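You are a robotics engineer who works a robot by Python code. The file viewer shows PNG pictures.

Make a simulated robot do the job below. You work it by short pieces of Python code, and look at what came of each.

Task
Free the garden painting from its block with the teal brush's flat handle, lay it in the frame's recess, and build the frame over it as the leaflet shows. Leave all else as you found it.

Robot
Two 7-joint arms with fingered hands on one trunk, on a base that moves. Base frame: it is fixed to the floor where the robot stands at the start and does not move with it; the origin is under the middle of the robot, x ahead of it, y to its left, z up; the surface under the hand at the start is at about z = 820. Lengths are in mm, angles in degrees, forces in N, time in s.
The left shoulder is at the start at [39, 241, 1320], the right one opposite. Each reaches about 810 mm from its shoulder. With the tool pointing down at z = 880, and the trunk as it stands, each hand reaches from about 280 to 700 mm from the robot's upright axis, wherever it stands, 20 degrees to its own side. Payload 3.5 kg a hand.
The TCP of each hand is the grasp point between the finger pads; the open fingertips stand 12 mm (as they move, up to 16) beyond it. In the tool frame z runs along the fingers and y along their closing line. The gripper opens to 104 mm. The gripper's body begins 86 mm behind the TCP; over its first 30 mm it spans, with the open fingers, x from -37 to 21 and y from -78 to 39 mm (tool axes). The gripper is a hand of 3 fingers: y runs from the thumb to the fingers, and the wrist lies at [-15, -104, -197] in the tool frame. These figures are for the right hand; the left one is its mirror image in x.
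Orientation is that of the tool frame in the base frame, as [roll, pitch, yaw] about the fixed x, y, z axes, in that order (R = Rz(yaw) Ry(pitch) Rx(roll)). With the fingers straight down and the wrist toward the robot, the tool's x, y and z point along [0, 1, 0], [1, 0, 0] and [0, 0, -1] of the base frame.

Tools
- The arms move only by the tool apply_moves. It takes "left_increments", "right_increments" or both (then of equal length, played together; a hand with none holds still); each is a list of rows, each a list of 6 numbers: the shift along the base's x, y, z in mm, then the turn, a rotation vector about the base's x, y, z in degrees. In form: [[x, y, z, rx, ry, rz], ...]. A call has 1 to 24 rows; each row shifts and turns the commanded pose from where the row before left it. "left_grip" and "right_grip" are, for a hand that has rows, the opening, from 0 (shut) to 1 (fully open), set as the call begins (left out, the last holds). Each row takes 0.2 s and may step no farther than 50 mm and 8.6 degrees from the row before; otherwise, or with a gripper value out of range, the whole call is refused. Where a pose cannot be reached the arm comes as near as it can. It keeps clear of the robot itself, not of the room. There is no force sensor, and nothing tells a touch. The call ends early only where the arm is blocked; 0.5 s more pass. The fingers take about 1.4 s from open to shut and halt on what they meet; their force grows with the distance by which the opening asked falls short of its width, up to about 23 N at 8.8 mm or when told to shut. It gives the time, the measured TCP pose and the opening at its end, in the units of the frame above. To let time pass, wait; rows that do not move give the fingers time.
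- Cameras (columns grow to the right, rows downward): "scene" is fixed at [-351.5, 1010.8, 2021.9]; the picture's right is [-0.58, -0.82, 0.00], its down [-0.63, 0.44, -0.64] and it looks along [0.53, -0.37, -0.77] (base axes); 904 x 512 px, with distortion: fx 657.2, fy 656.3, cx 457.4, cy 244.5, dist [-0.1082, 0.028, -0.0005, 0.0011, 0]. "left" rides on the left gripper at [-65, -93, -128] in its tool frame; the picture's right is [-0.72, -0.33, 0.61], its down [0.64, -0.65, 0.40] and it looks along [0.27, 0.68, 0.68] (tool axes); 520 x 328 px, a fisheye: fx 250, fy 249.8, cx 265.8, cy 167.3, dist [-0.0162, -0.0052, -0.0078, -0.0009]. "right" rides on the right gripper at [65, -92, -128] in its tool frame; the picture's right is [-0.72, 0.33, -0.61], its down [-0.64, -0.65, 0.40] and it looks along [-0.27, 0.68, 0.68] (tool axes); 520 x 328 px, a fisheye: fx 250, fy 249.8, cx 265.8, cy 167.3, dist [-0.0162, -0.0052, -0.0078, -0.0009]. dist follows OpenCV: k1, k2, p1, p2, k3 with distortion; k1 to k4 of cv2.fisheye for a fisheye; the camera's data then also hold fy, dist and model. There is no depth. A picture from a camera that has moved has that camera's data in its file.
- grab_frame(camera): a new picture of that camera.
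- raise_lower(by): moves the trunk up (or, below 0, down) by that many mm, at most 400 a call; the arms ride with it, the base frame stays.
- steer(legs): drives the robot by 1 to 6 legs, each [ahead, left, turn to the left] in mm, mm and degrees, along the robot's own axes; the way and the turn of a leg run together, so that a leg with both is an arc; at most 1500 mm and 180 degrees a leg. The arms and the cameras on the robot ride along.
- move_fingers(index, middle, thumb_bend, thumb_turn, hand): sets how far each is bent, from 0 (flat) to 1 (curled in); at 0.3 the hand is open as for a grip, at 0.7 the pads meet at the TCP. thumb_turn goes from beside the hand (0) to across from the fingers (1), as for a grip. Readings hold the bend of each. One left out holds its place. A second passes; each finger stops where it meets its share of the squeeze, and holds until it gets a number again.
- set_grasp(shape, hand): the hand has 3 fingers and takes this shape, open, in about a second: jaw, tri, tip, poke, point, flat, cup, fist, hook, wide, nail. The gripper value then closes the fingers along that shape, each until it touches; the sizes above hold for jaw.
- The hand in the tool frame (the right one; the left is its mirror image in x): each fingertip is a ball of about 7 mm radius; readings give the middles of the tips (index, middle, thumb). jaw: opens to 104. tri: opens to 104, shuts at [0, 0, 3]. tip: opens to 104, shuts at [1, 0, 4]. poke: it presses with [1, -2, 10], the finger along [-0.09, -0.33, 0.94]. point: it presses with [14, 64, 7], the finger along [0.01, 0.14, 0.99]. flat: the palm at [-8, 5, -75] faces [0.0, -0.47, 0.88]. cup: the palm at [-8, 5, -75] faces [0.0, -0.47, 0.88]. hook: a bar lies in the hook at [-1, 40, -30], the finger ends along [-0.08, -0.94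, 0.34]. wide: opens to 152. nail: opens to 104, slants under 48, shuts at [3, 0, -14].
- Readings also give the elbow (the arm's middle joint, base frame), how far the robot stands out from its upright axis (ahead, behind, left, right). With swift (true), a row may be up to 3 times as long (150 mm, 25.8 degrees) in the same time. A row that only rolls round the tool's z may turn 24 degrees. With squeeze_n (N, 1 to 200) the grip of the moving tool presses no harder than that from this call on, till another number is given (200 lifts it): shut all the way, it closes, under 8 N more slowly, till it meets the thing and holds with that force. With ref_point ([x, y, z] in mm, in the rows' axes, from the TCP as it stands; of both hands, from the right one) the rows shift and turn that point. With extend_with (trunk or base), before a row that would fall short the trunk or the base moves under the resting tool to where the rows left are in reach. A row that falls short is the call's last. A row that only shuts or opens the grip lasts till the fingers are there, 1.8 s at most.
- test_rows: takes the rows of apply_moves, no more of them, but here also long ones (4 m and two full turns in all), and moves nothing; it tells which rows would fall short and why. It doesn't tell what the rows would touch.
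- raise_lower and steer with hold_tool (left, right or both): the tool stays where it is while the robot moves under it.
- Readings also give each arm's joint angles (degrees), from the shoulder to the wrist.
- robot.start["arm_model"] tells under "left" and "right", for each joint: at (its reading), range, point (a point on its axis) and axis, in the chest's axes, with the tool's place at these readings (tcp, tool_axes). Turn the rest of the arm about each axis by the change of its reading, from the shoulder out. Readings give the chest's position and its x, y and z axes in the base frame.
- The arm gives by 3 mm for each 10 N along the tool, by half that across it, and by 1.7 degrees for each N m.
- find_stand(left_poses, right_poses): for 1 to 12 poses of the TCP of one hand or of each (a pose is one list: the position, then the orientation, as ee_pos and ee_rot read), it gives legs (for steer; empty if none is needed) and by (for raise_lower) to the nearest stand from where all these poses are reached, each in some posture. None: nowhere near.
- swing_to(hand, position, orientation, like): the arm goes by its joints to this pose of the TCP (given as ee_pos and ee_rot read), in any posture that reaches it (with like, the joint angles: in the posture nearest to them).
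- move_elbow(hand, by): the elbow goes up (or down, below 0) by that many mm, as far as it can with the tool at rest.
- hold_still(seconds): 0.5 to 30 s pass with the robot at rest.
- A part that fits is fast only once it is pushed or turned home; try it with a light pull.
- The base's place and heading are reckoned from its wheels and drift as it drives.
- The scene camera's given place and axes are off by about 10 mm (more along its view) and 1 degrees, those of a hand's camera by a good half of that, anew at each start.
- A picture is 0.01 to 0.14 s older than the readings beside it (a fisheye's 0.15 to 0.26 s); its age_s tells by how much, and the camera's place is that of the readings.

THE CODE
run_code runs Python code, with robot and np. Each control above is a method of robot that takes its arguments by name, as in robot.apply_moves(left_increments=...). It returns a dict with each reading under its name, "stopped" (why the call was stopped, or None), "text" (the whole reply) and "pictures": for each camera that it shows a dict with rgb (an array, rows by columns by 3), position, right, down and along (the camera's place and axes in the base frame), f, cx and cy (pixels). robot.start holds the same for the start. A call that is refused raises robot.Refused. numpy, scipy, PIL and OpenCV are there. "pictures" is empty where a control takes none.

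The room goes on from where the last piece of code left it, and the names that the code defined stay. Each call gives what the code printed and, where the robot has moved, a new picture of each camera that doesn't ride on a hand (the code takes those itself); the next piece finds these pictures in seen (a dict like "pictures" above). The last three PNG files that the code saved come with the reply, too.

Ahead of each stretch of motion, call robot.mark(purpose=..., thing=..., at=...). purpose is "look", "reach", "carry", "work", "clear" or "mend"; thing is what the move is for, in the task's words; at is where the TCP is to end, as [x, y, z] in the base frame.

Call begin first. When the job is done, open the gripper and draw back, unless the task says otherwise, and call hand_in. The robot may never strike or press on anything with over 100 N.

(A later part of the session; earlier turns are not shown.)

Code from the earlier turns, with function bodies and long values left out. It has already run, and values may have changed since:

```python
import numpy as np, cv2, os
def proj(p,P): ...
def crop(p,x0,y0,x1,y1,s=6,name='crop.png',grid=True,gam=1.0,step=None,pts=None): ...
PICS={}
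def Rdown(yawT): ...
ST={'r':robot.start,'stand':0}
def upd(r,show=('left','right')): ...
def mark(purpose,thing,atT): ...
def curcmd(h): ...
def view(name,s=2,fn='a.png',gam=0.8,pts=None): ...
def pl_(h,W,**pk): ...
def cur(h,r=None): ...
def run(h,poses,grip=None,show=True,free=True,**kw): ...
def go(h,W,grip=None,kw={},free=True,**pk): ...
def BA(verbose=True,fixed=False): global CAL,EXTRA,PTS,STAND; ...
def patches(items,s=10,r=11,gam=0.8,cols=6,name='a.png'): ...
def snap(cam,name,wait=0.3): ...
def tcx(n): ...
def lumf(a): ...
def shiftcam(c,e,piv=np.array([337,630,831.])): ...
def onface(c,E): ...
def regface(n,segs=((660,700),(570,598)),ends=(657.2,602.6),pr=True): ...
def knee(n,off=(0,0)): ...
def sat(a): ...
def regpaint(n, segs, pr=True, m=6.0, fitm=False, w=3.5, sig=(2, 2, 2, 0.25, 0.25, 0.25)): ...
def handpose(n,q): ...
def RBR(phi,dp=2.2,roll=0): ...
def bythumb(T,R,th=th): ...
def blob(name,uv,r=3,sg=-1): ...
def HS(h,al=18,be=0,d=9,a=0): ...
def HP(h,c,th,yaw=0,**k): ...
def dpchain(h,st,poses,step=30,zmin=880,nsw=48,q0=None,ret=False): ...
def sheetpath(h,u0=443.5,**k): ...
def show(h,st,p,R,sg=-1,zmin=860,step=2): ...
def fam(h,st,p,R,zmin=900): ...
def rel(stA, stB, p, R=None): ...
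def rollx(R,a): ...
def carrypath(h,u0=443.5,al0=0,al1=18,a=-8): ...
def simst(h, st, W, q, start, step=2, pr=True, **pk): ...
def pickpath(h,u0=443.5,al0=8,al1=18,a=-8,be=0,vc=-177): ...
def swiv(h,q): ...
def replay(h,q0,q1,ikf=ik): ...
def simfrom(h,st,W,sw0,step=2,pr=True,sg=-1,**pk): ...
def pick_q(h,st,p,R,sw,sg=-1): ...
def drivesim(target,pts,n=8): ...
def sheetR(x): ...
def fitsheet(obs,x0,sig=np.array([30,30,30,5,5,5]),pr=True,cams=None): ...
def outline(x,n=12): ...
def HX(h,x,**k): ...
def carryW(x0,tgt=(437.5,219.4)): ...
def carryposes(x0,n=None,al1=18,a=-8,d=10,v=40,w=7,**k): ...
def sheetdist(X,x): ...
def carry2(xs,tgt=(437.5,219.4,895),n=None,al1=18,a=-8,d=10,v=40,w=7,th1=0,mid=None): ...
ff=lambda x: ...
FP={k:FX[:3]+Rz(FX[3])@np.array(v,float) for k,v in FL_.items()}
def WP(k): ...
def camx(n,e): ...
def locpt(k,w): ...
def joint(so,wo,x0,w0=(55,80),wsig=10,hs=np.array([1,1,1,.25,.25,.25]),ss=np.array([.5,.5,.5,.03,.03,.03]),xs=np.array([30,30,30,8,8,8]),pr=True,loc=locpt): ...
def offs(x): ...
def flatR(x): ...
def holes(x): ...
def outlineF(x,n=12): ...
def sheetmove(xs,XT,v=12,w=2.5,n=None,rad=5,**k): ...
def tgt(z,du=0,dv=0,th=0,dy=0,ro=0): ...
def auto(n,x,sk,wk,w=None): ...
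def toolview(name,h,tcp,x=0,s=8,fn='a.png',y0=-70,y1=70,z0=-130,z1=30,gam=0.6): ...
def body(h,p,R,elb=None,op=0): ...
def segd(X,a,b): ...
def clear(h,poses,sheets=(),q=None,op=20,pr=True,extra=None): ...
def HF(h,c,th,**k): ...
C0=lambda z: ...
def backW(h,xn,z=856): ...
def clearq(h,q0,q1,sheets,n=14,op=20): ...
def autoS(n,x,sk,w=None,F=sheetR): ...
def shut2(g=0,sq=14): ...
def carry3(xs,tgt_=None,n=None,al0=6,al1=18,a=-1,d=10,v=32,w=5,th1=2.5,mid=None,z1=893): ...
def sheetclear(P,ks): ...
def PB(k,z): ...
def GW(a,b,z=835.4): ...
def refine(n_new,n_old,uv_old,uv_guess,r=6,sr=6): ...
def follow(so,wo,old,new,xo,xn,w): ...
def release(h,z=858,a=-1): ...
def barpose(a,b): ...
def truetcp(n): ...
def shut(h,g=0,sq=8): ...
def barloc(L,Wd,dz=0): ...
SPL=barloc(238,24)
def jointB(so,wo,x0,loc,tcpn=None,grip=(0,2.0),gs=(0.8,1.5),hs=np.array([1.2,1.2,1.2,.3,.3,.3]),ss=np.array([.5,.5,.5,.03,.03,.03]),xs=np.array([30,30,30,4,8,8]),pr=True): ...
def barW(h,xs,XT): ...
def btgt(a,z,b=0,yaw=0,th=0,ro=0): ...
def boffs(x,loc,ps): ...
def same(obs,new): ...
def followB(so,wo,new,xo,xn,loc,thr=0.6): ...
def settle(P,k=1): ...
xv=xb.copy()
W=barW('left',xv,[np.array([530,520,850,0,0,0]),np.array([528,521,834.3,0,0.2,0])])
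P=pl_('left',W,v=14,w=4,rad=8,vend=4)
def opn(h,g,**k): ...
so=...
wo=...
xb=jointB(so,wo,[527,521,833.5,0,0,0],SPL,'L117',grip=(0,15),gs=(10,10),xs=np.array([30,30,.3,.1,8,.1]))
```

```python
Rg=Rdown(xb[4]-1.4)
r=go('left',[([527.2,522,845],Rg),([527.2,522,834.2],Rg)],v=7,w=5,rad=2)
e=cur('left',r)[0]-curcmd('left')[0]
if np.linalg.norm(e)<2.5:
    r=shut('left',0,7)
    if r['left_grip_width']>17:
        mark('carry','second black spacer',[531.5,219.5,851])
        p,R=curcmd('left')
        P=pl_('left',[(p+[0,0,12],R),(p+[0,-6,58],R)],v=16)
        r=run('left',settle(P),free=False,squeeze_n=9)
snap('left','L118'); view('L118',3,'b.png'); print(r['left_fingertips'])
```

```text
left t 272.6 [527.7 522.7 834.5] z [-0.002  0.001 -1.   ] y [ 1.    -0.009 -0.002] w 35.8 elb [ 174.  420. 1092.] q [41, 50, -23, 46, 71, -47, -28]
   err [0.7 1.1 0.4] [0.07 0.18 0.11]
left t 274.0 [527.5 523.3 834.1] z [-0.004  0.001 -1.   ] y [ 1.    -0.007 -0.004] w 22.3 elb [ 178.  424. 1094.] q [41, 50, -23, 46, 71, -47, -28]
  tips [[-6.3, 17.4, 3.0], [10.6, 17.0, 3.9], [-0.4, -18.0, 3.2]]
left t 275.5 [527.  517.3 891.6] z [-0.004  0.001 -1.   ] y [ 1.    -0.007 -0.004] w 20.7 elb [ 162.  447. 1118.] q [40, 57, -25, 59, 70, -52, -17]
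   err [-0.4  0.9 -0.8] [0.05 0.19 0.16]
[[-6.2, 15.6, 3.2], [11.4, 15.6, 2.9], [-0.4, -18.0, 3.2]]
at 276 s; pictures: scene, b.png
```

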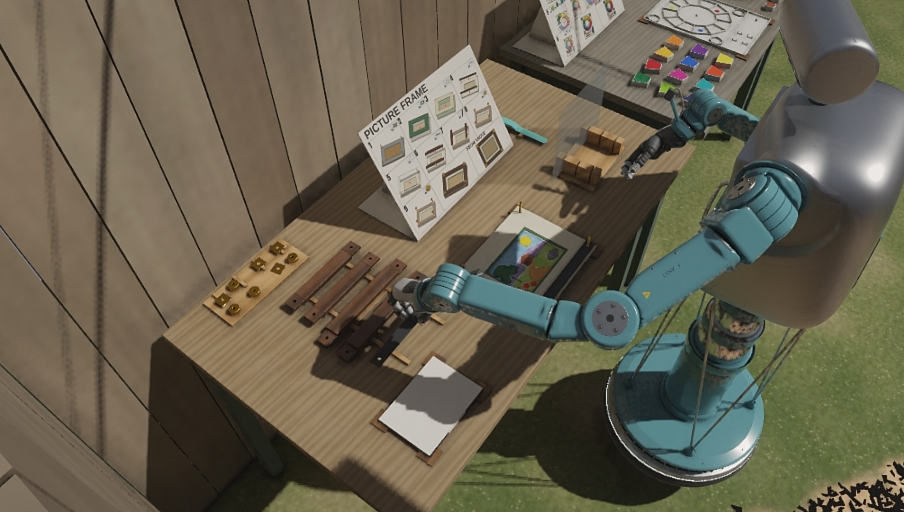

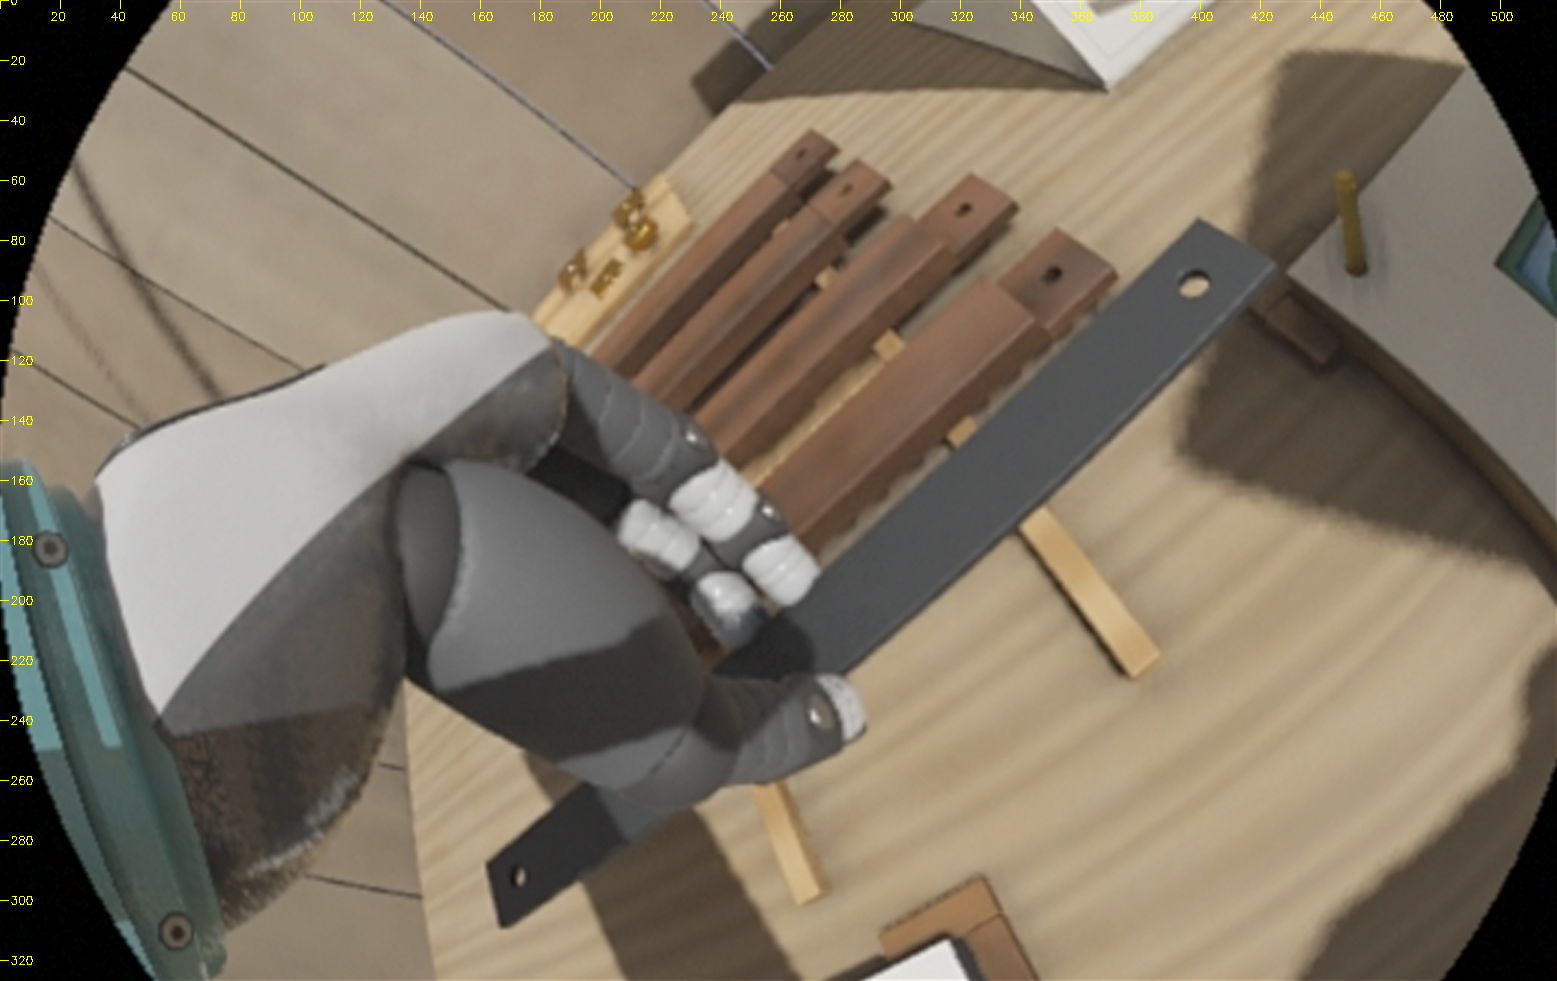

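```python
for k in('pFLt','pFRt','pNLt','pNRt'): FP[k][2]=872.7
soH=[('L118','hR',(398,94.2)),('L118','hL',(172.2,292)),('L118','LF',(161.8,287.3),.6),('L118','LN',(166.7,309.3),.6),('L118','RF',(399.5,72.7),.6),('L118','RN',(425.3,88),.6)]
wo=[('L118','h3R',blob('L118',(351,91),r=5)),('L118','h4R',blob('L118',(321.3,69.7),r=4)),('L118','pFLt',(448.6,58.6),.6),('L118',PB('pFLb',837.4),(452,89),.6),('L118','cTL',(428.3,91),.6)]
xb=jointB(soH,wo,[527,517,889,0,2,0],SPL,'L118',grip=(0,2.3))
xb[3]=0
W=barW('left',xb,[np.array([529,470,899,0,1,0]),btgt(94,899,b=25),btgt(94,880.5)])
P=pl_('left',W,v=36,rad=25,vend=10); S=clear('left',P,op=24,pr=False); print(S[-1][0].round(0))
r=run('left',settle(P),free=False)
snap('left','L119'); snap('scene','S119'); snap('right','R119')
view('L119',3,'b.png',gam=0.65); crop(PICS['R119'],90,100,240,260,s=8,name='c.png',gam=0.6); crop(PICS['S119'],430,170,600,330,s=8,name='a.png',gam=0.65);
```

```text
x [527.1  515.7  888.35  -0.02   2.34   1.2 ] sd [0.8  1.03 1.03 1.48 0.43 0.59]
{'L118': [0.42, -0.03, -0.44, -0.13, -0.14, -0.03]}
[]
in tool [-0.6  0.4  3.1] true tcp [526.8 516.3 891.5] cmd [527.4 516.4 892.3]
[ 38.  41. -38.  97.  32. -68.  34.]
left t 278.2 [531.3 219.9 884.8] z [-0.009 -0.025 -1.   ] y [ 0.999 -0.051 -0.008] w 20.6 elb [ 188.  381. 1049.] q [38, 40, -36, 97, 32, -68, 33]
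   err [-0.5  0.   0.3] [-0.25  0.46  0.11]
at 278 s; pictures: scene, b.png, c.png, a.png
```

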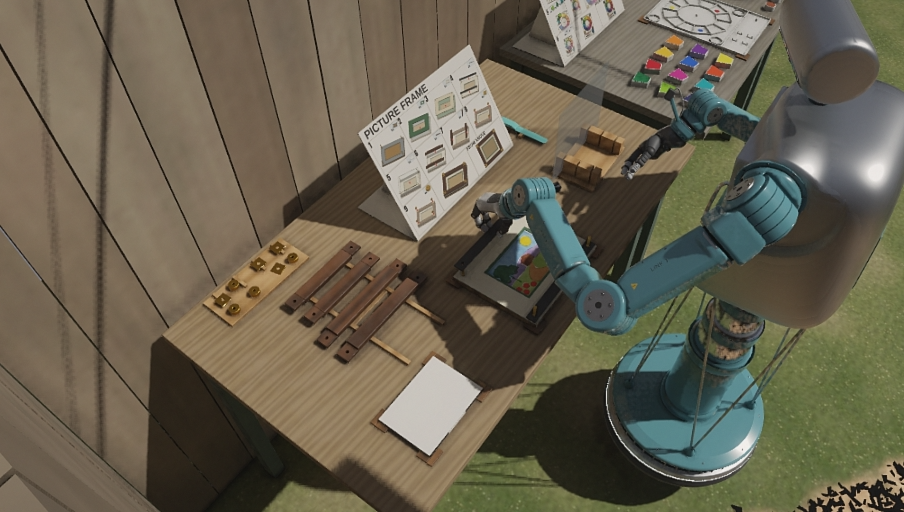

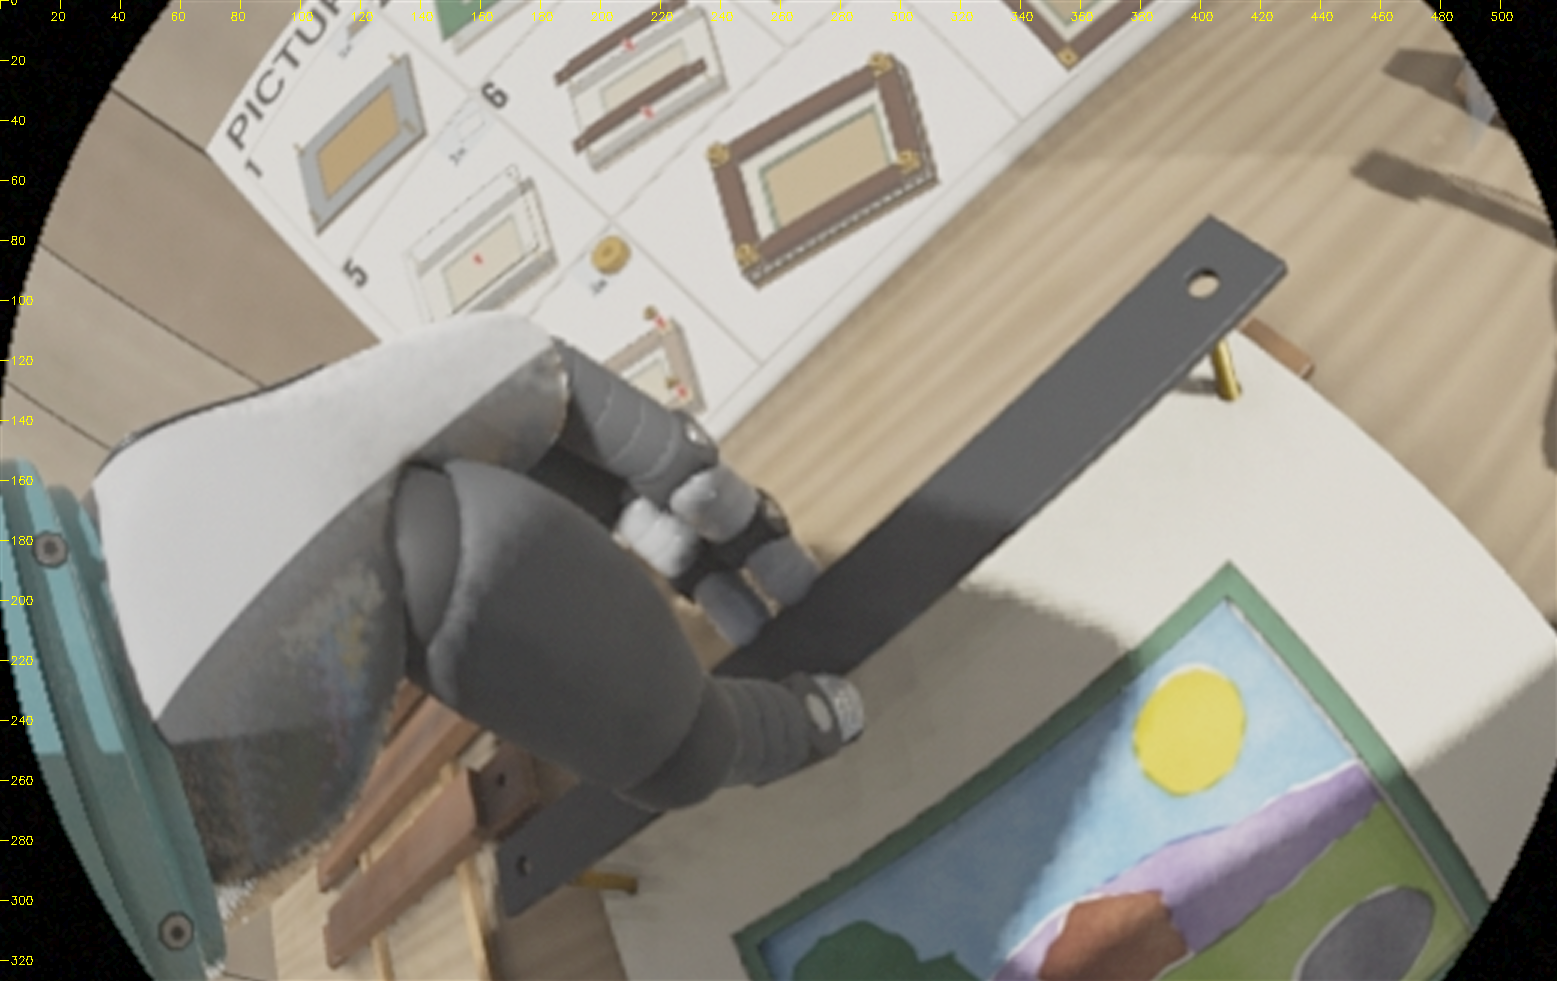

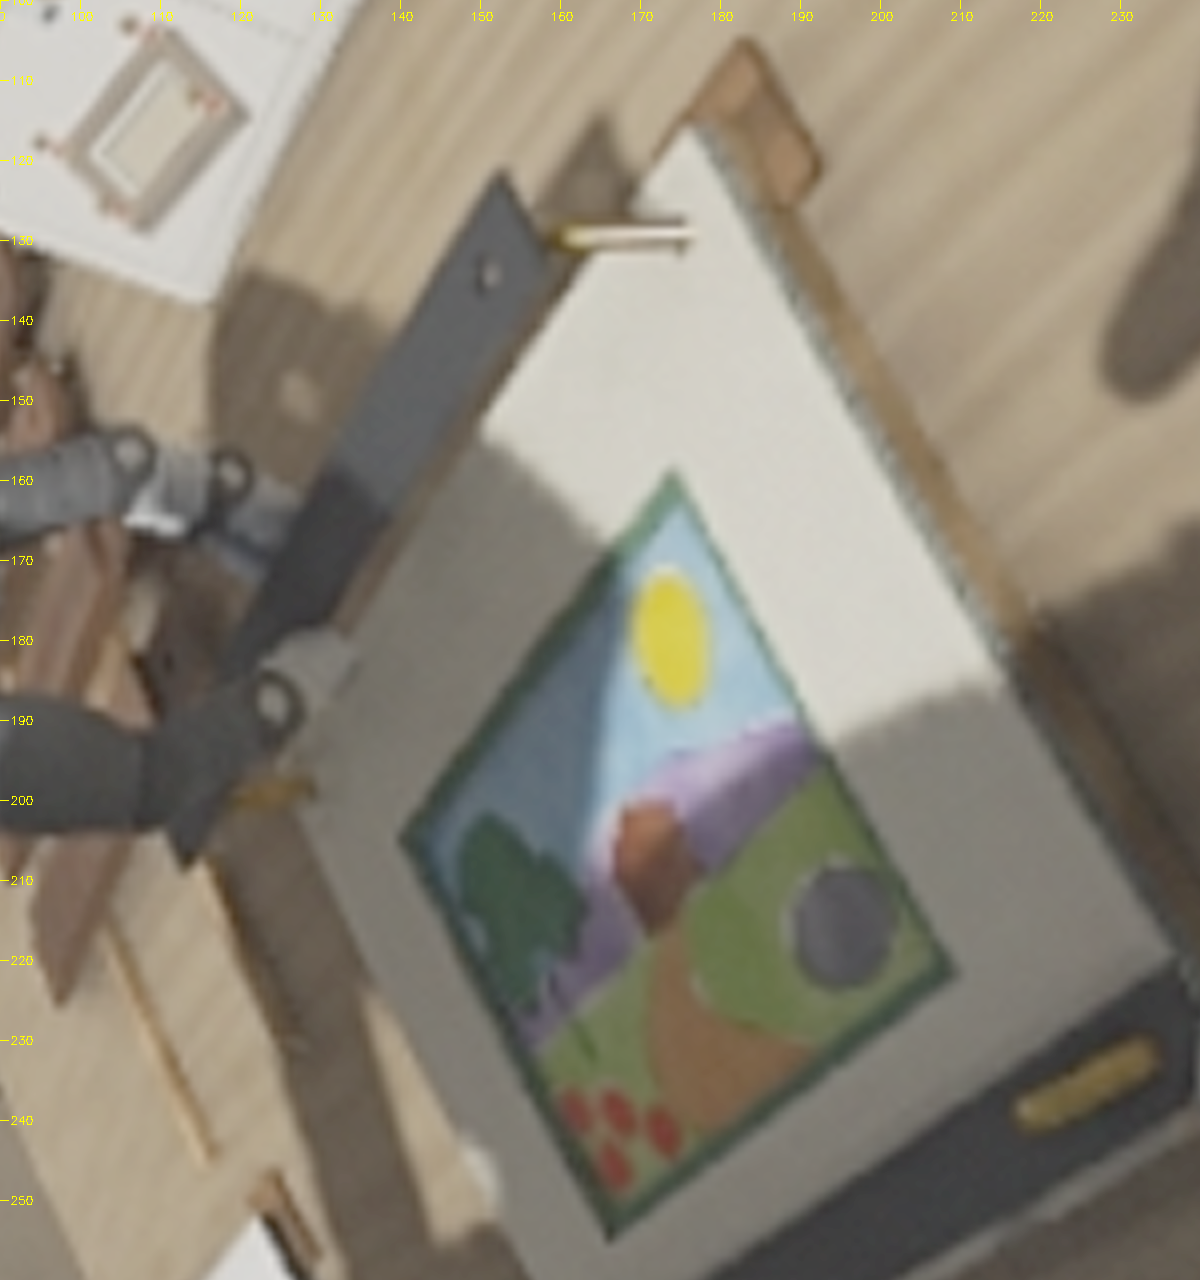

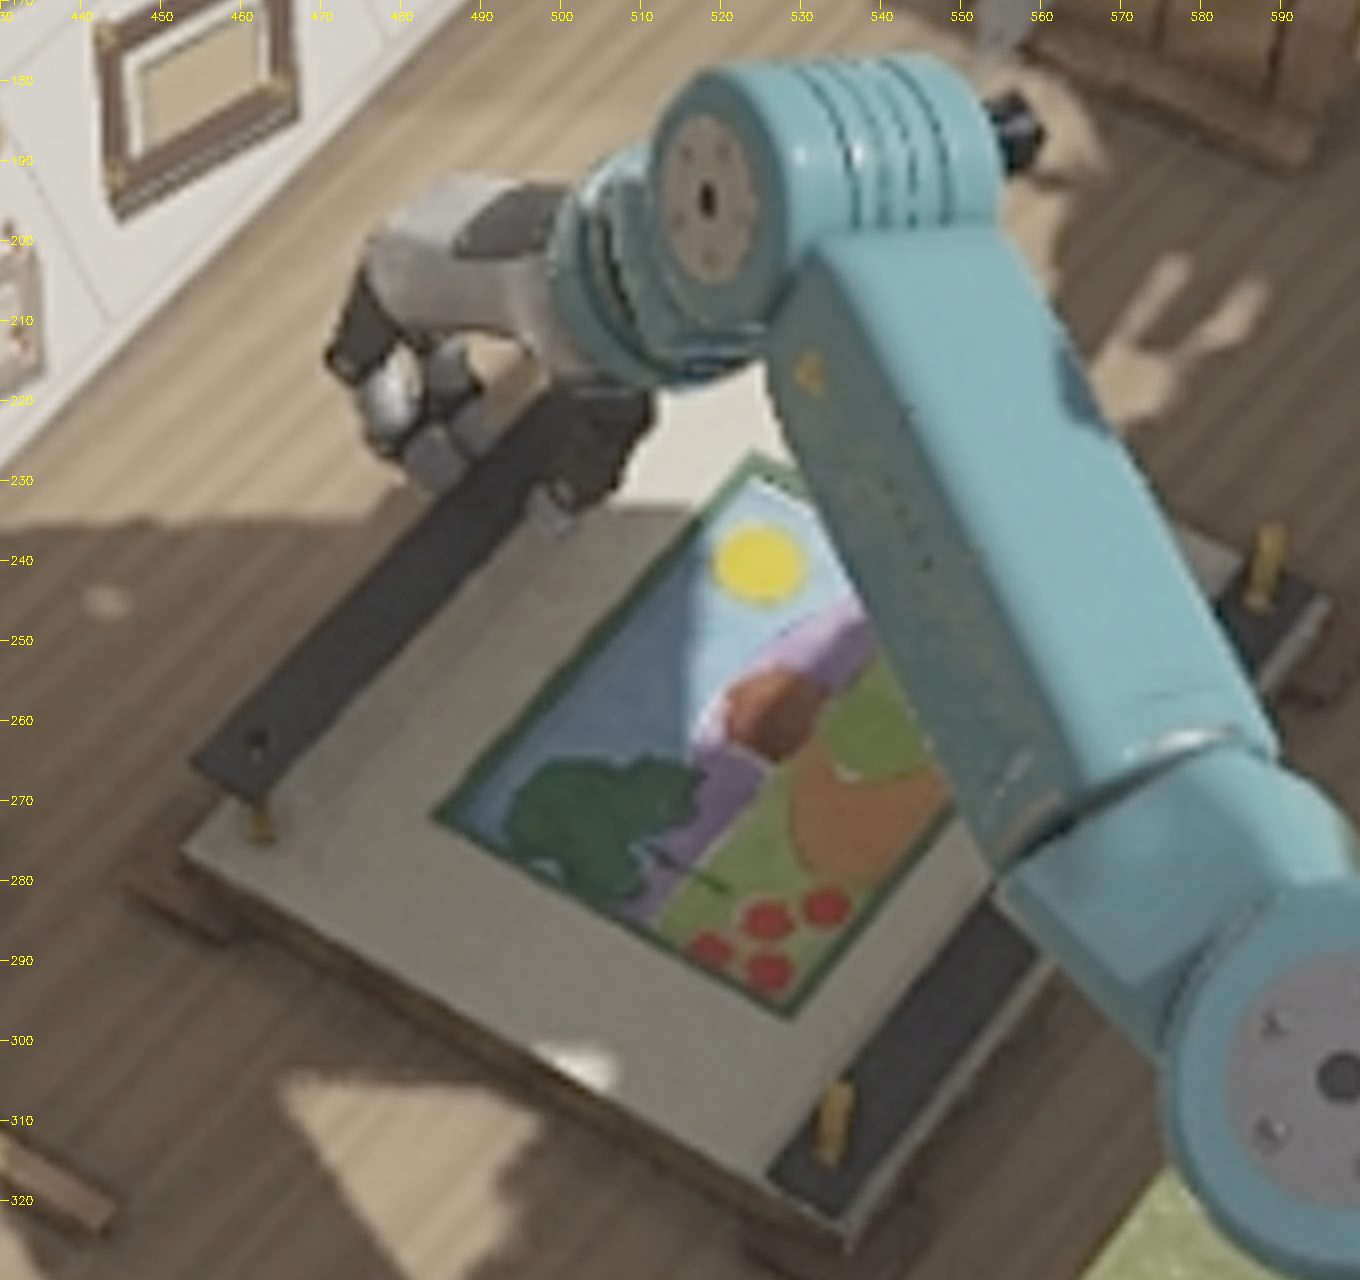

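```python
so=[('L119','hR',(400.8,94.1)),('L119','hL',(174.3,288.5)),('L119','LN',(169,305.8),.6),('L119','RF',(403.3,71.3),.6),('L119','RN',(429,87.5),.6),('R119','hR',(150.6,134.3)),('R119','RF',(152.8,120.5),.6),('R119','LN',(113.3,208.7),.6),('S119','hL',(462.3,263.2)),('S119','LF',(453.7,265.3),.6)]
wo=[('L119',PB('pFRb',837.4),(410.2,130.2),.6),('L119',PB('pFLb',837.4),(209.8,295),.6),('L119','cwTR',(409.5,186.7)),('L119','cwTL',(244,312)),('L119','h3R',(167,260),.6),
('R119','pFRt',(159.5,129.8),.6),('R119',PB('pFRb',837.4),(175.3,129.5),.6),('R119','cwTR',(174.2,158)),('R119','cwTL',(139.7,204.7)),('R119','cwBR',(209.8,221.5)),('R119','cwBL',(166.2,255.3)),('R119','pNRt',(218.8,238.8),.6),('R119',PB('pFLb',837.4),(128.3,198.5),.6),
('S119','cwTL',(483.7,272)),('S119','cwBL',(528.7,297.4)),('S119','cwTR',(524,226.3)),('S119',PB('pFLb',837.4),(462.6,274.7),.6),('S119','cTL',(452.6,276.2),.6)]
patches([(o[0],o[1] if isinstance(o[1],str) else 'w',o[2]) for o in so+wo],s=14,r=10,name='a.png',cols=7,gam=0.5)
xb=jointB(so,wo,btgt(94,880.5),SPL,'L119',grip=(0,2.5)); boffs(xb,SPL,('pFLt','pFRt'))
```

```text
x [530.65 221.23 883.25  -1.18  -1.98  -1.97] sd [0.37 0.38 0.47 1.58 0.21 0.22]
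{'L119': [-0.82, 0.76, -0.75, -0.04, 0.27, 0.05], 'R119': [-0.37, 0.71, -0.62, -0.01, 0.01, -0.0], 'S119': [-0.2, -0.07, -0.04, -0.01, 0.02, -0.0]}
[('S119', 'hL', [-1.0, -0.3]), ('S119', 'LF', [-1.2, -0.3]), ('R119', 'pFRt', [-1.5, 0.3]), ('R119', 'pNRt', [-0.2, 1.1])]
in tool [-0.  -0.3  2.7] true tcp [531.  221.3 885.9] cmd [531.9 219.8 884.5]
hL [2.9 2.  6.5]  hR [-4.6  2.2 14.6]
at 278 s; pictures: a.png
```

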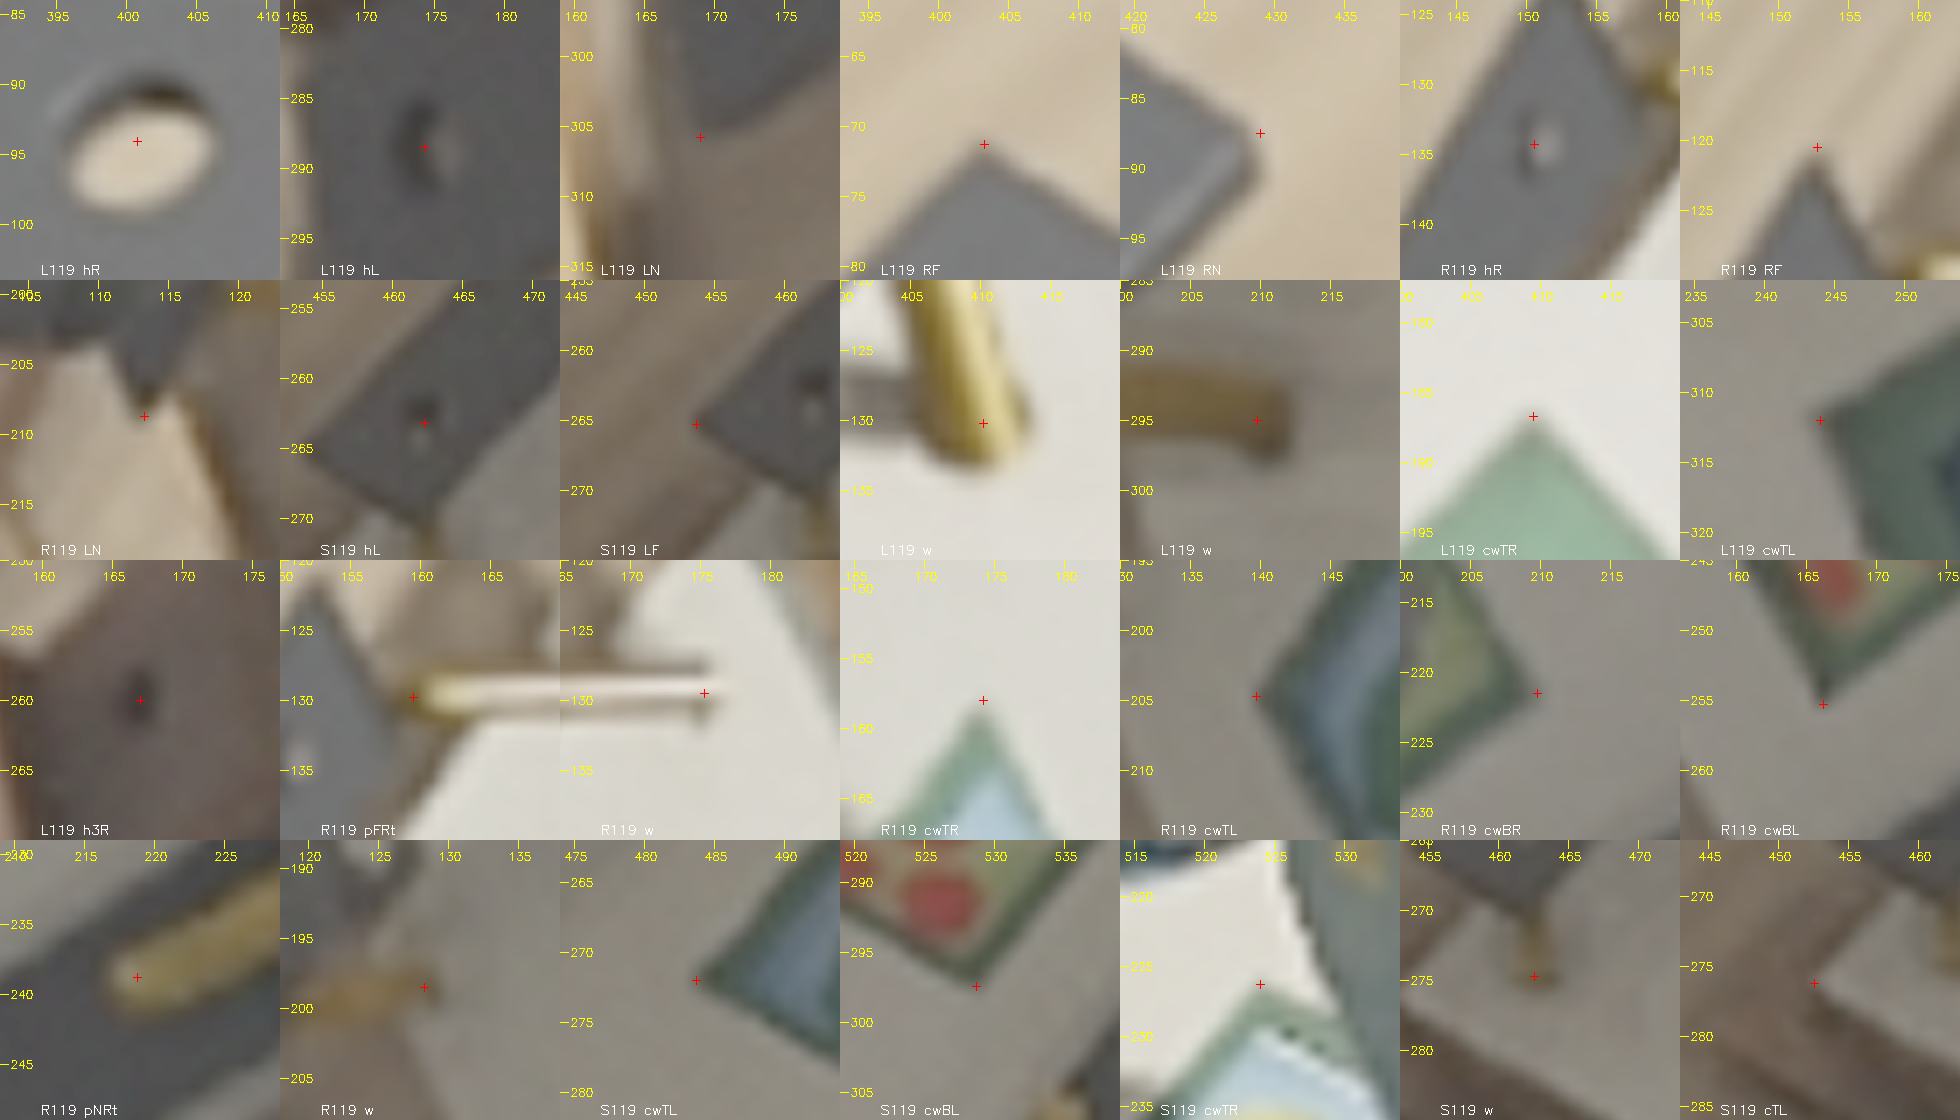

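```python
r=upd(robot.hold_still(seconds=0.5),('left',))
snap('left','L120'); snap('scene','S120'); snap('right','R120')
so2,wo2=same(so,'120'),same(wo,'120')
print([(a[0][0],a[1] if isinstance(a[1],str) else '',np.round(np.array(b[2])-a[2],1).tolist()) for a,b in zip(so+wo,so2+wo2)])
xb=jointB(so2,wo2,btgt(94,880.5),SPL,'L120',grip=(0,2.5)); boffs(xb,SPL,('pFLt','pFRt'))
```

```text
left t 278.7 [531.6 219.9 885. ] z [-0.007 -0.024 -1.   ] y [ 0.999 -0.052 -0.006] w 20.6 elb [ 188.  381. 1049.] q [38, 40, -36, 97, 32, -68, 33]
[('L', 'hR', [0.0, 0.0]), ('L', 'hL', [0.0, 0.0]), ('L', 'LN', [-1.2, 0.0]), ('L', 'RF', [0.0, 0.0]), ('L', 'RN', [0.0, 0.0]), ('R', 'hR', [2.2, -1.2]), ('R', 'RF', [2.0, -1.2]), ('R', 'LN', [0.8, -0.2]), ('S', 'hL', [0.2, -0.5]), ('S', 'LF', [0.0, 0.0]), ('L', '', [-2.5, 0.2]), ('L', '', [-2.5, 0.0]), ('L', 'cwTR', [-2.8, 0.2]), ('L', 'cwTL', [-3.0, 0.0]), ('L', 'h3R', [-1.8, 0.0]), ('R', 'pFRt', [1.5, -0.8]), ('R', '', [0.0, 0.0]), ('R', 'cwTR', [0.0, 0.0]), ('R', 'cwTL', [0.0, 0.2]), ('R', 'cwBR', [0.0, 0.0]), ('R', 'cwBL', [0.0, 0.0]), ('R', 'pNRt', [0.0, 0.0]), ('R', '', [0.0, 0.0]), ('S', 'cwTL', [0.0, 0.0]), ('S', 'cwBL', [0.0, 0.0]), ('S', 'cwTR', [0.0, 0.0]), ('S', '', [0.0, 0.0]), ('S', 'cTL', [0.0, 0.0])]
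x [530.24 218.87 881.58  -1.69  -1.81  -1.63] sd [0.35 0.36 0.46 1.58 0.19 0.21]
{'L120': [0.93, 0.74, -0.59, 0.01, 0.01, 0.13], 'R120': [-0.54, 0.98, -0.6, -0.08, 0.04, 0.03], 'S120': [-0.14, -0.04, -0.02, -0.0, 0.01, -0.0]}
[('L120', 'h3R', [-0.9, 0.4]), ('R120', 'pFRt', [-2.9, 1.0]), ('R120', 'pNRt', [-0.2, 1.1])]
in tool [-0.6 -0.   2.9] true tcp [530.3 219.6 884.5] cmd [531.9 219.8 884.5]
hL [ 2.1 -0.4  5.5]  hR [-4.7 -0.1 12.3]
at 279 s; pictures: scene
```

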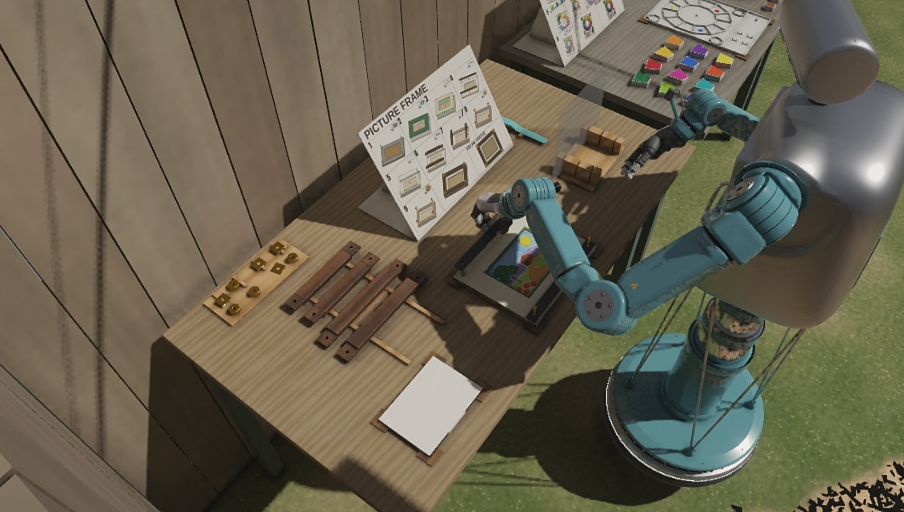

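```python
def rest(): 
    r=robot.hold_still(seconds=0.5); ST['r']=r; return r
so2=[o for o in so2]; wo2=[o for o in wo2 if not(o[0]=='R120' and o[1]=='pFRt')]
xb[3]=0; xn=btgt(94,878.8)
r=go('left',barW('left',xb,[xn]),v=3,w=0.9,free=False); rest()
snap('left','L121'); snap('scene','S121'); snap('right','R121')
def followB(so,wo,new,xo,xn,loc,h='L',thr=0.6,sr=5):
    so2=[];wo2=[]
    for L,O in((so,so2),(wo,wo2)):
        for o in L:
            n=o[0][0]+new; EXTRA[n]=EXTRA[o[0]]
            Xo,Xn=((xo[:3]+flatR(xo)@loc(o[1]),xn[:3]+flatR(xn)@loc(o[1])) if L is so else (WP(o[1]),)*2)
            g=np.array(o[2])+proj(tcx(n),Xn)[0]-proj(tcx(o[0]),Xo)[0]
            if L is so and n[0]==h: g=np.array(o[2]); uv,sc=refine(n,o[0],o[2],g,r=6,sr=2)
            else: uv,sc=refine(n,o[0],o[2],g,r=4,sr=sr if n[0]==h else 2)
            if sc>thr: O.append((n,o[1],uv,*o[3:]))
            else: print('lost',n,o[1],g.round(1),round(sc,2))
    return so2,wo2
so3,wo3=followB(so2,wo2,'121',xb,xn,SPL)
patches([(o[0],o[1] if isinstance(o[1],str) else 'w',o[2]) for o in so3+wo3],s=14,r=10,name='a.png',cols=7,gam=0.5)
xb2=jointB(so3,wo3,xn,SPL,'L121',grip=(0,2.7)); boffs(xb2,SPL,('pFLt','pFRt'))
```

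```text
left t 279.6 [532.9 220.7 882.3] z [ 0.001  0.003 -1.   ] y [ 1.    -0.024  0.   ] w 20.6 elb [ 188.  377. 1047.] q [38, 39, -37, 97, 29, -70, 35]
   err [-0.2  0.7  0.6] [-0.29 -0.05 -0.07]
lost L121 LN [167.8 305.8] 0.55
lost R121 hR [155.1 130.6] 0.5
x [532.1  218.88 878.54  -0.81   0.52   0.12] sd [0.4  0.45 0.55 1.73 0.22 0.28]
{'L121': [1.26, 0.34, -0.23, -0.07, 0.03, 0.07], 'R121': [-0.42, 0.76, -0.33, 0.01, 0.02, -0.05], 'S121': [-0.13, -0.12, -0.02, -0.01, 0.01, -0.0]}
[('R121', 'LN', [0.2, 1.0]), ('S121', 'hL', [-0.1, -1.1]), ('L121', [531.0, 100.0, 837.0], [-0.5, -1.1]), ('L121', 'h3R', [-1.6, 0.7]), ('R121', 'pNRt', [-0.3, 1.2])]
in tool [-1.1 -0.   3.1] true tcp [532.1 220.  881.6] cmd [533.1 220.1 881.7]
hL [-0.7 -0.2  6.1]  hR [ 1.9 -0.2  5.6]
at 280 s; pictures: scene, a.png
```

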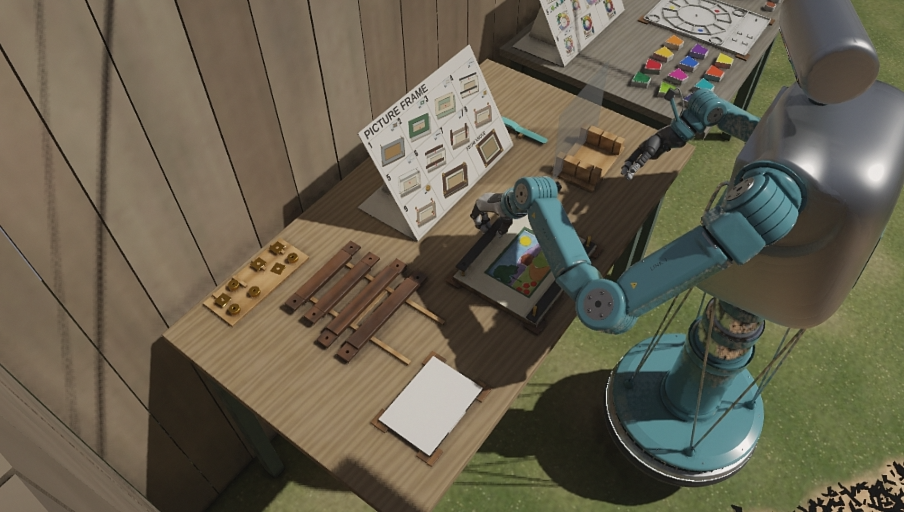

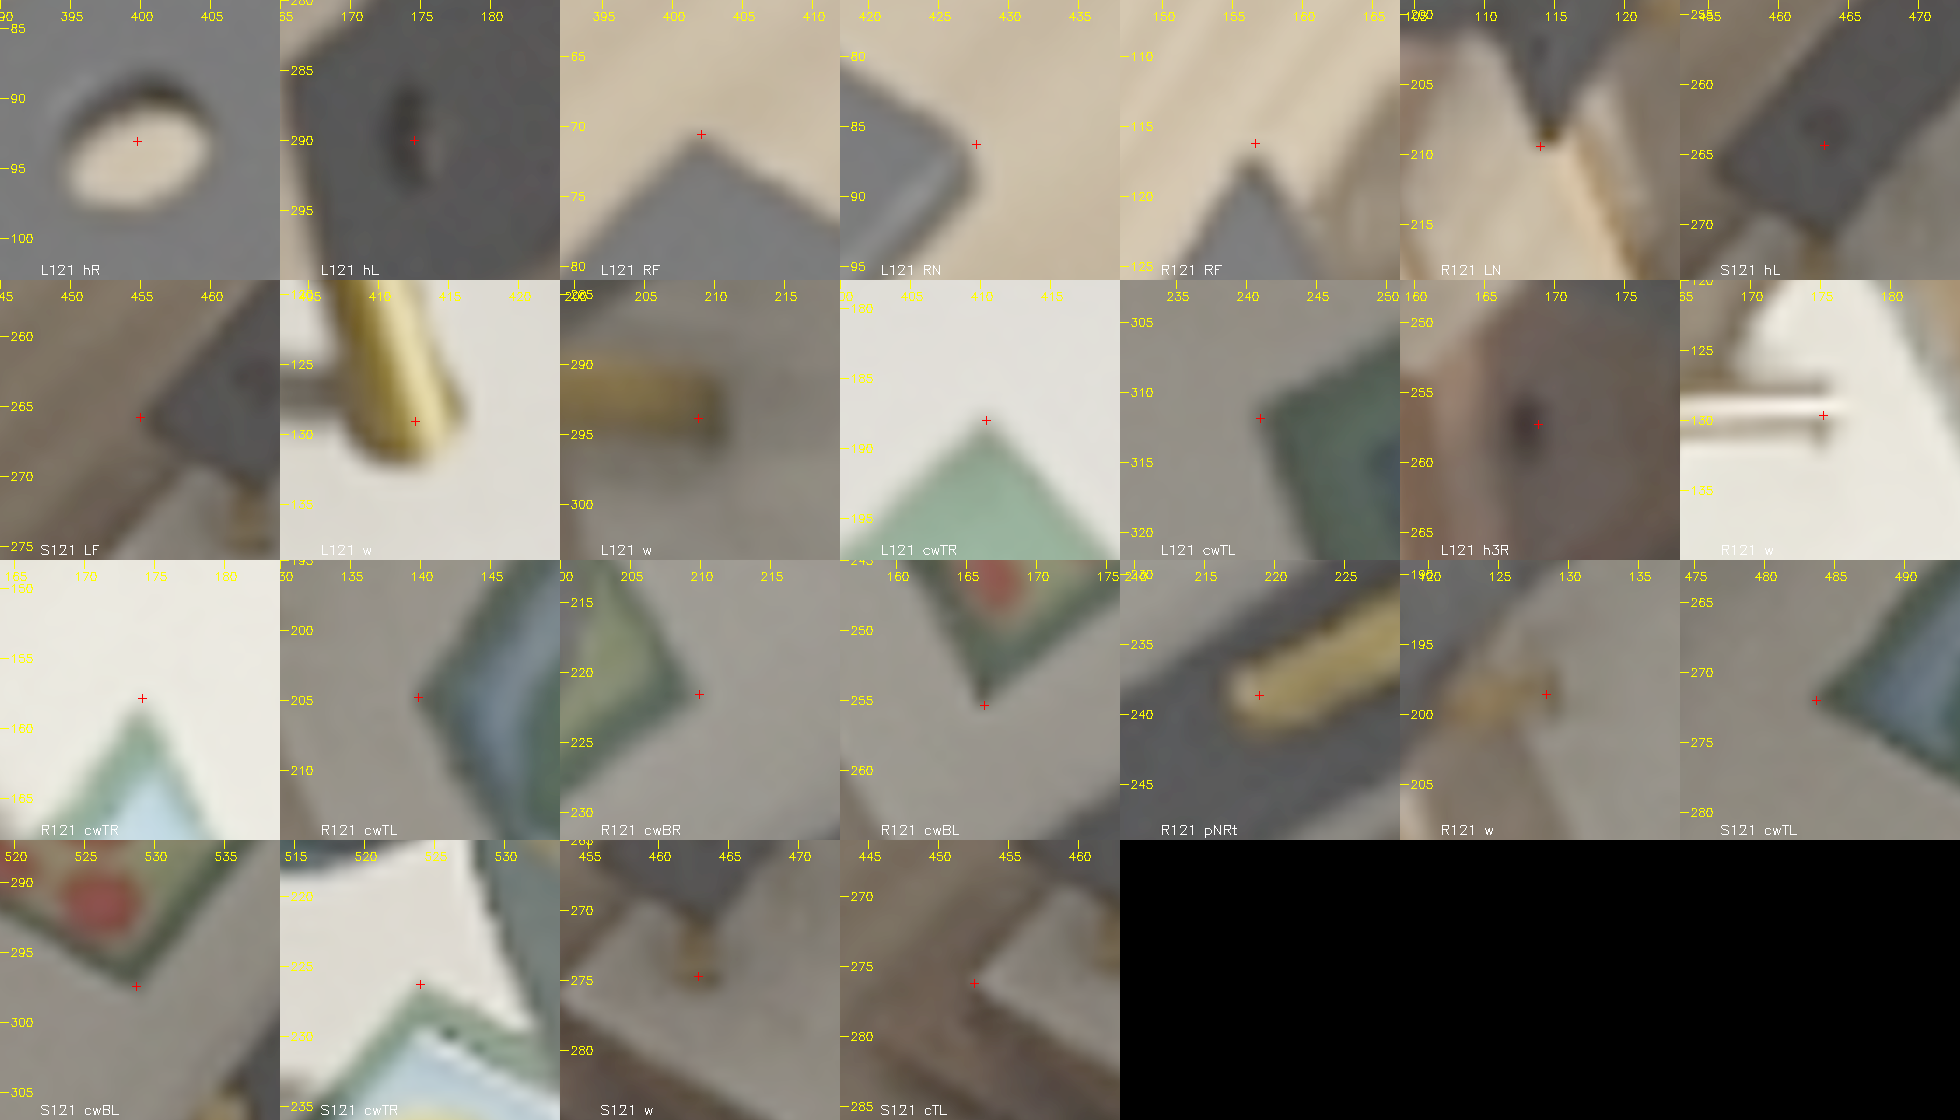

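```python
xv=xb2.copy(); xv[3]=0; xv[4]-=0.05
W=barW('left',xv,[btgt(94,878),btgt(94,876),btgt(94,873.5),btgt(94,871)])
r=run('left',W,free=False); rest()
snap('left','L122'); snap('right','R122')
view('L122',3,'b.png',gam=0.6); crop(PICS['R122'],90,100,240,260,s=8,name='c.png',gam=0.6);
```

```text
left t 281.2 [532.1 220.3 874.5] z [ 0.002  0.005 -1.   ] y [ 0.999 -0.034  0.002] w 20.6 elb [ 183.  371. 1043.] q [37, 39, -37, 96, 28, -68, 34]
   err [-0.4 -0.   0.3] [-0.04 -0.12 -0.04]
at 282 s; pictures: scene, b.png, c.png
```

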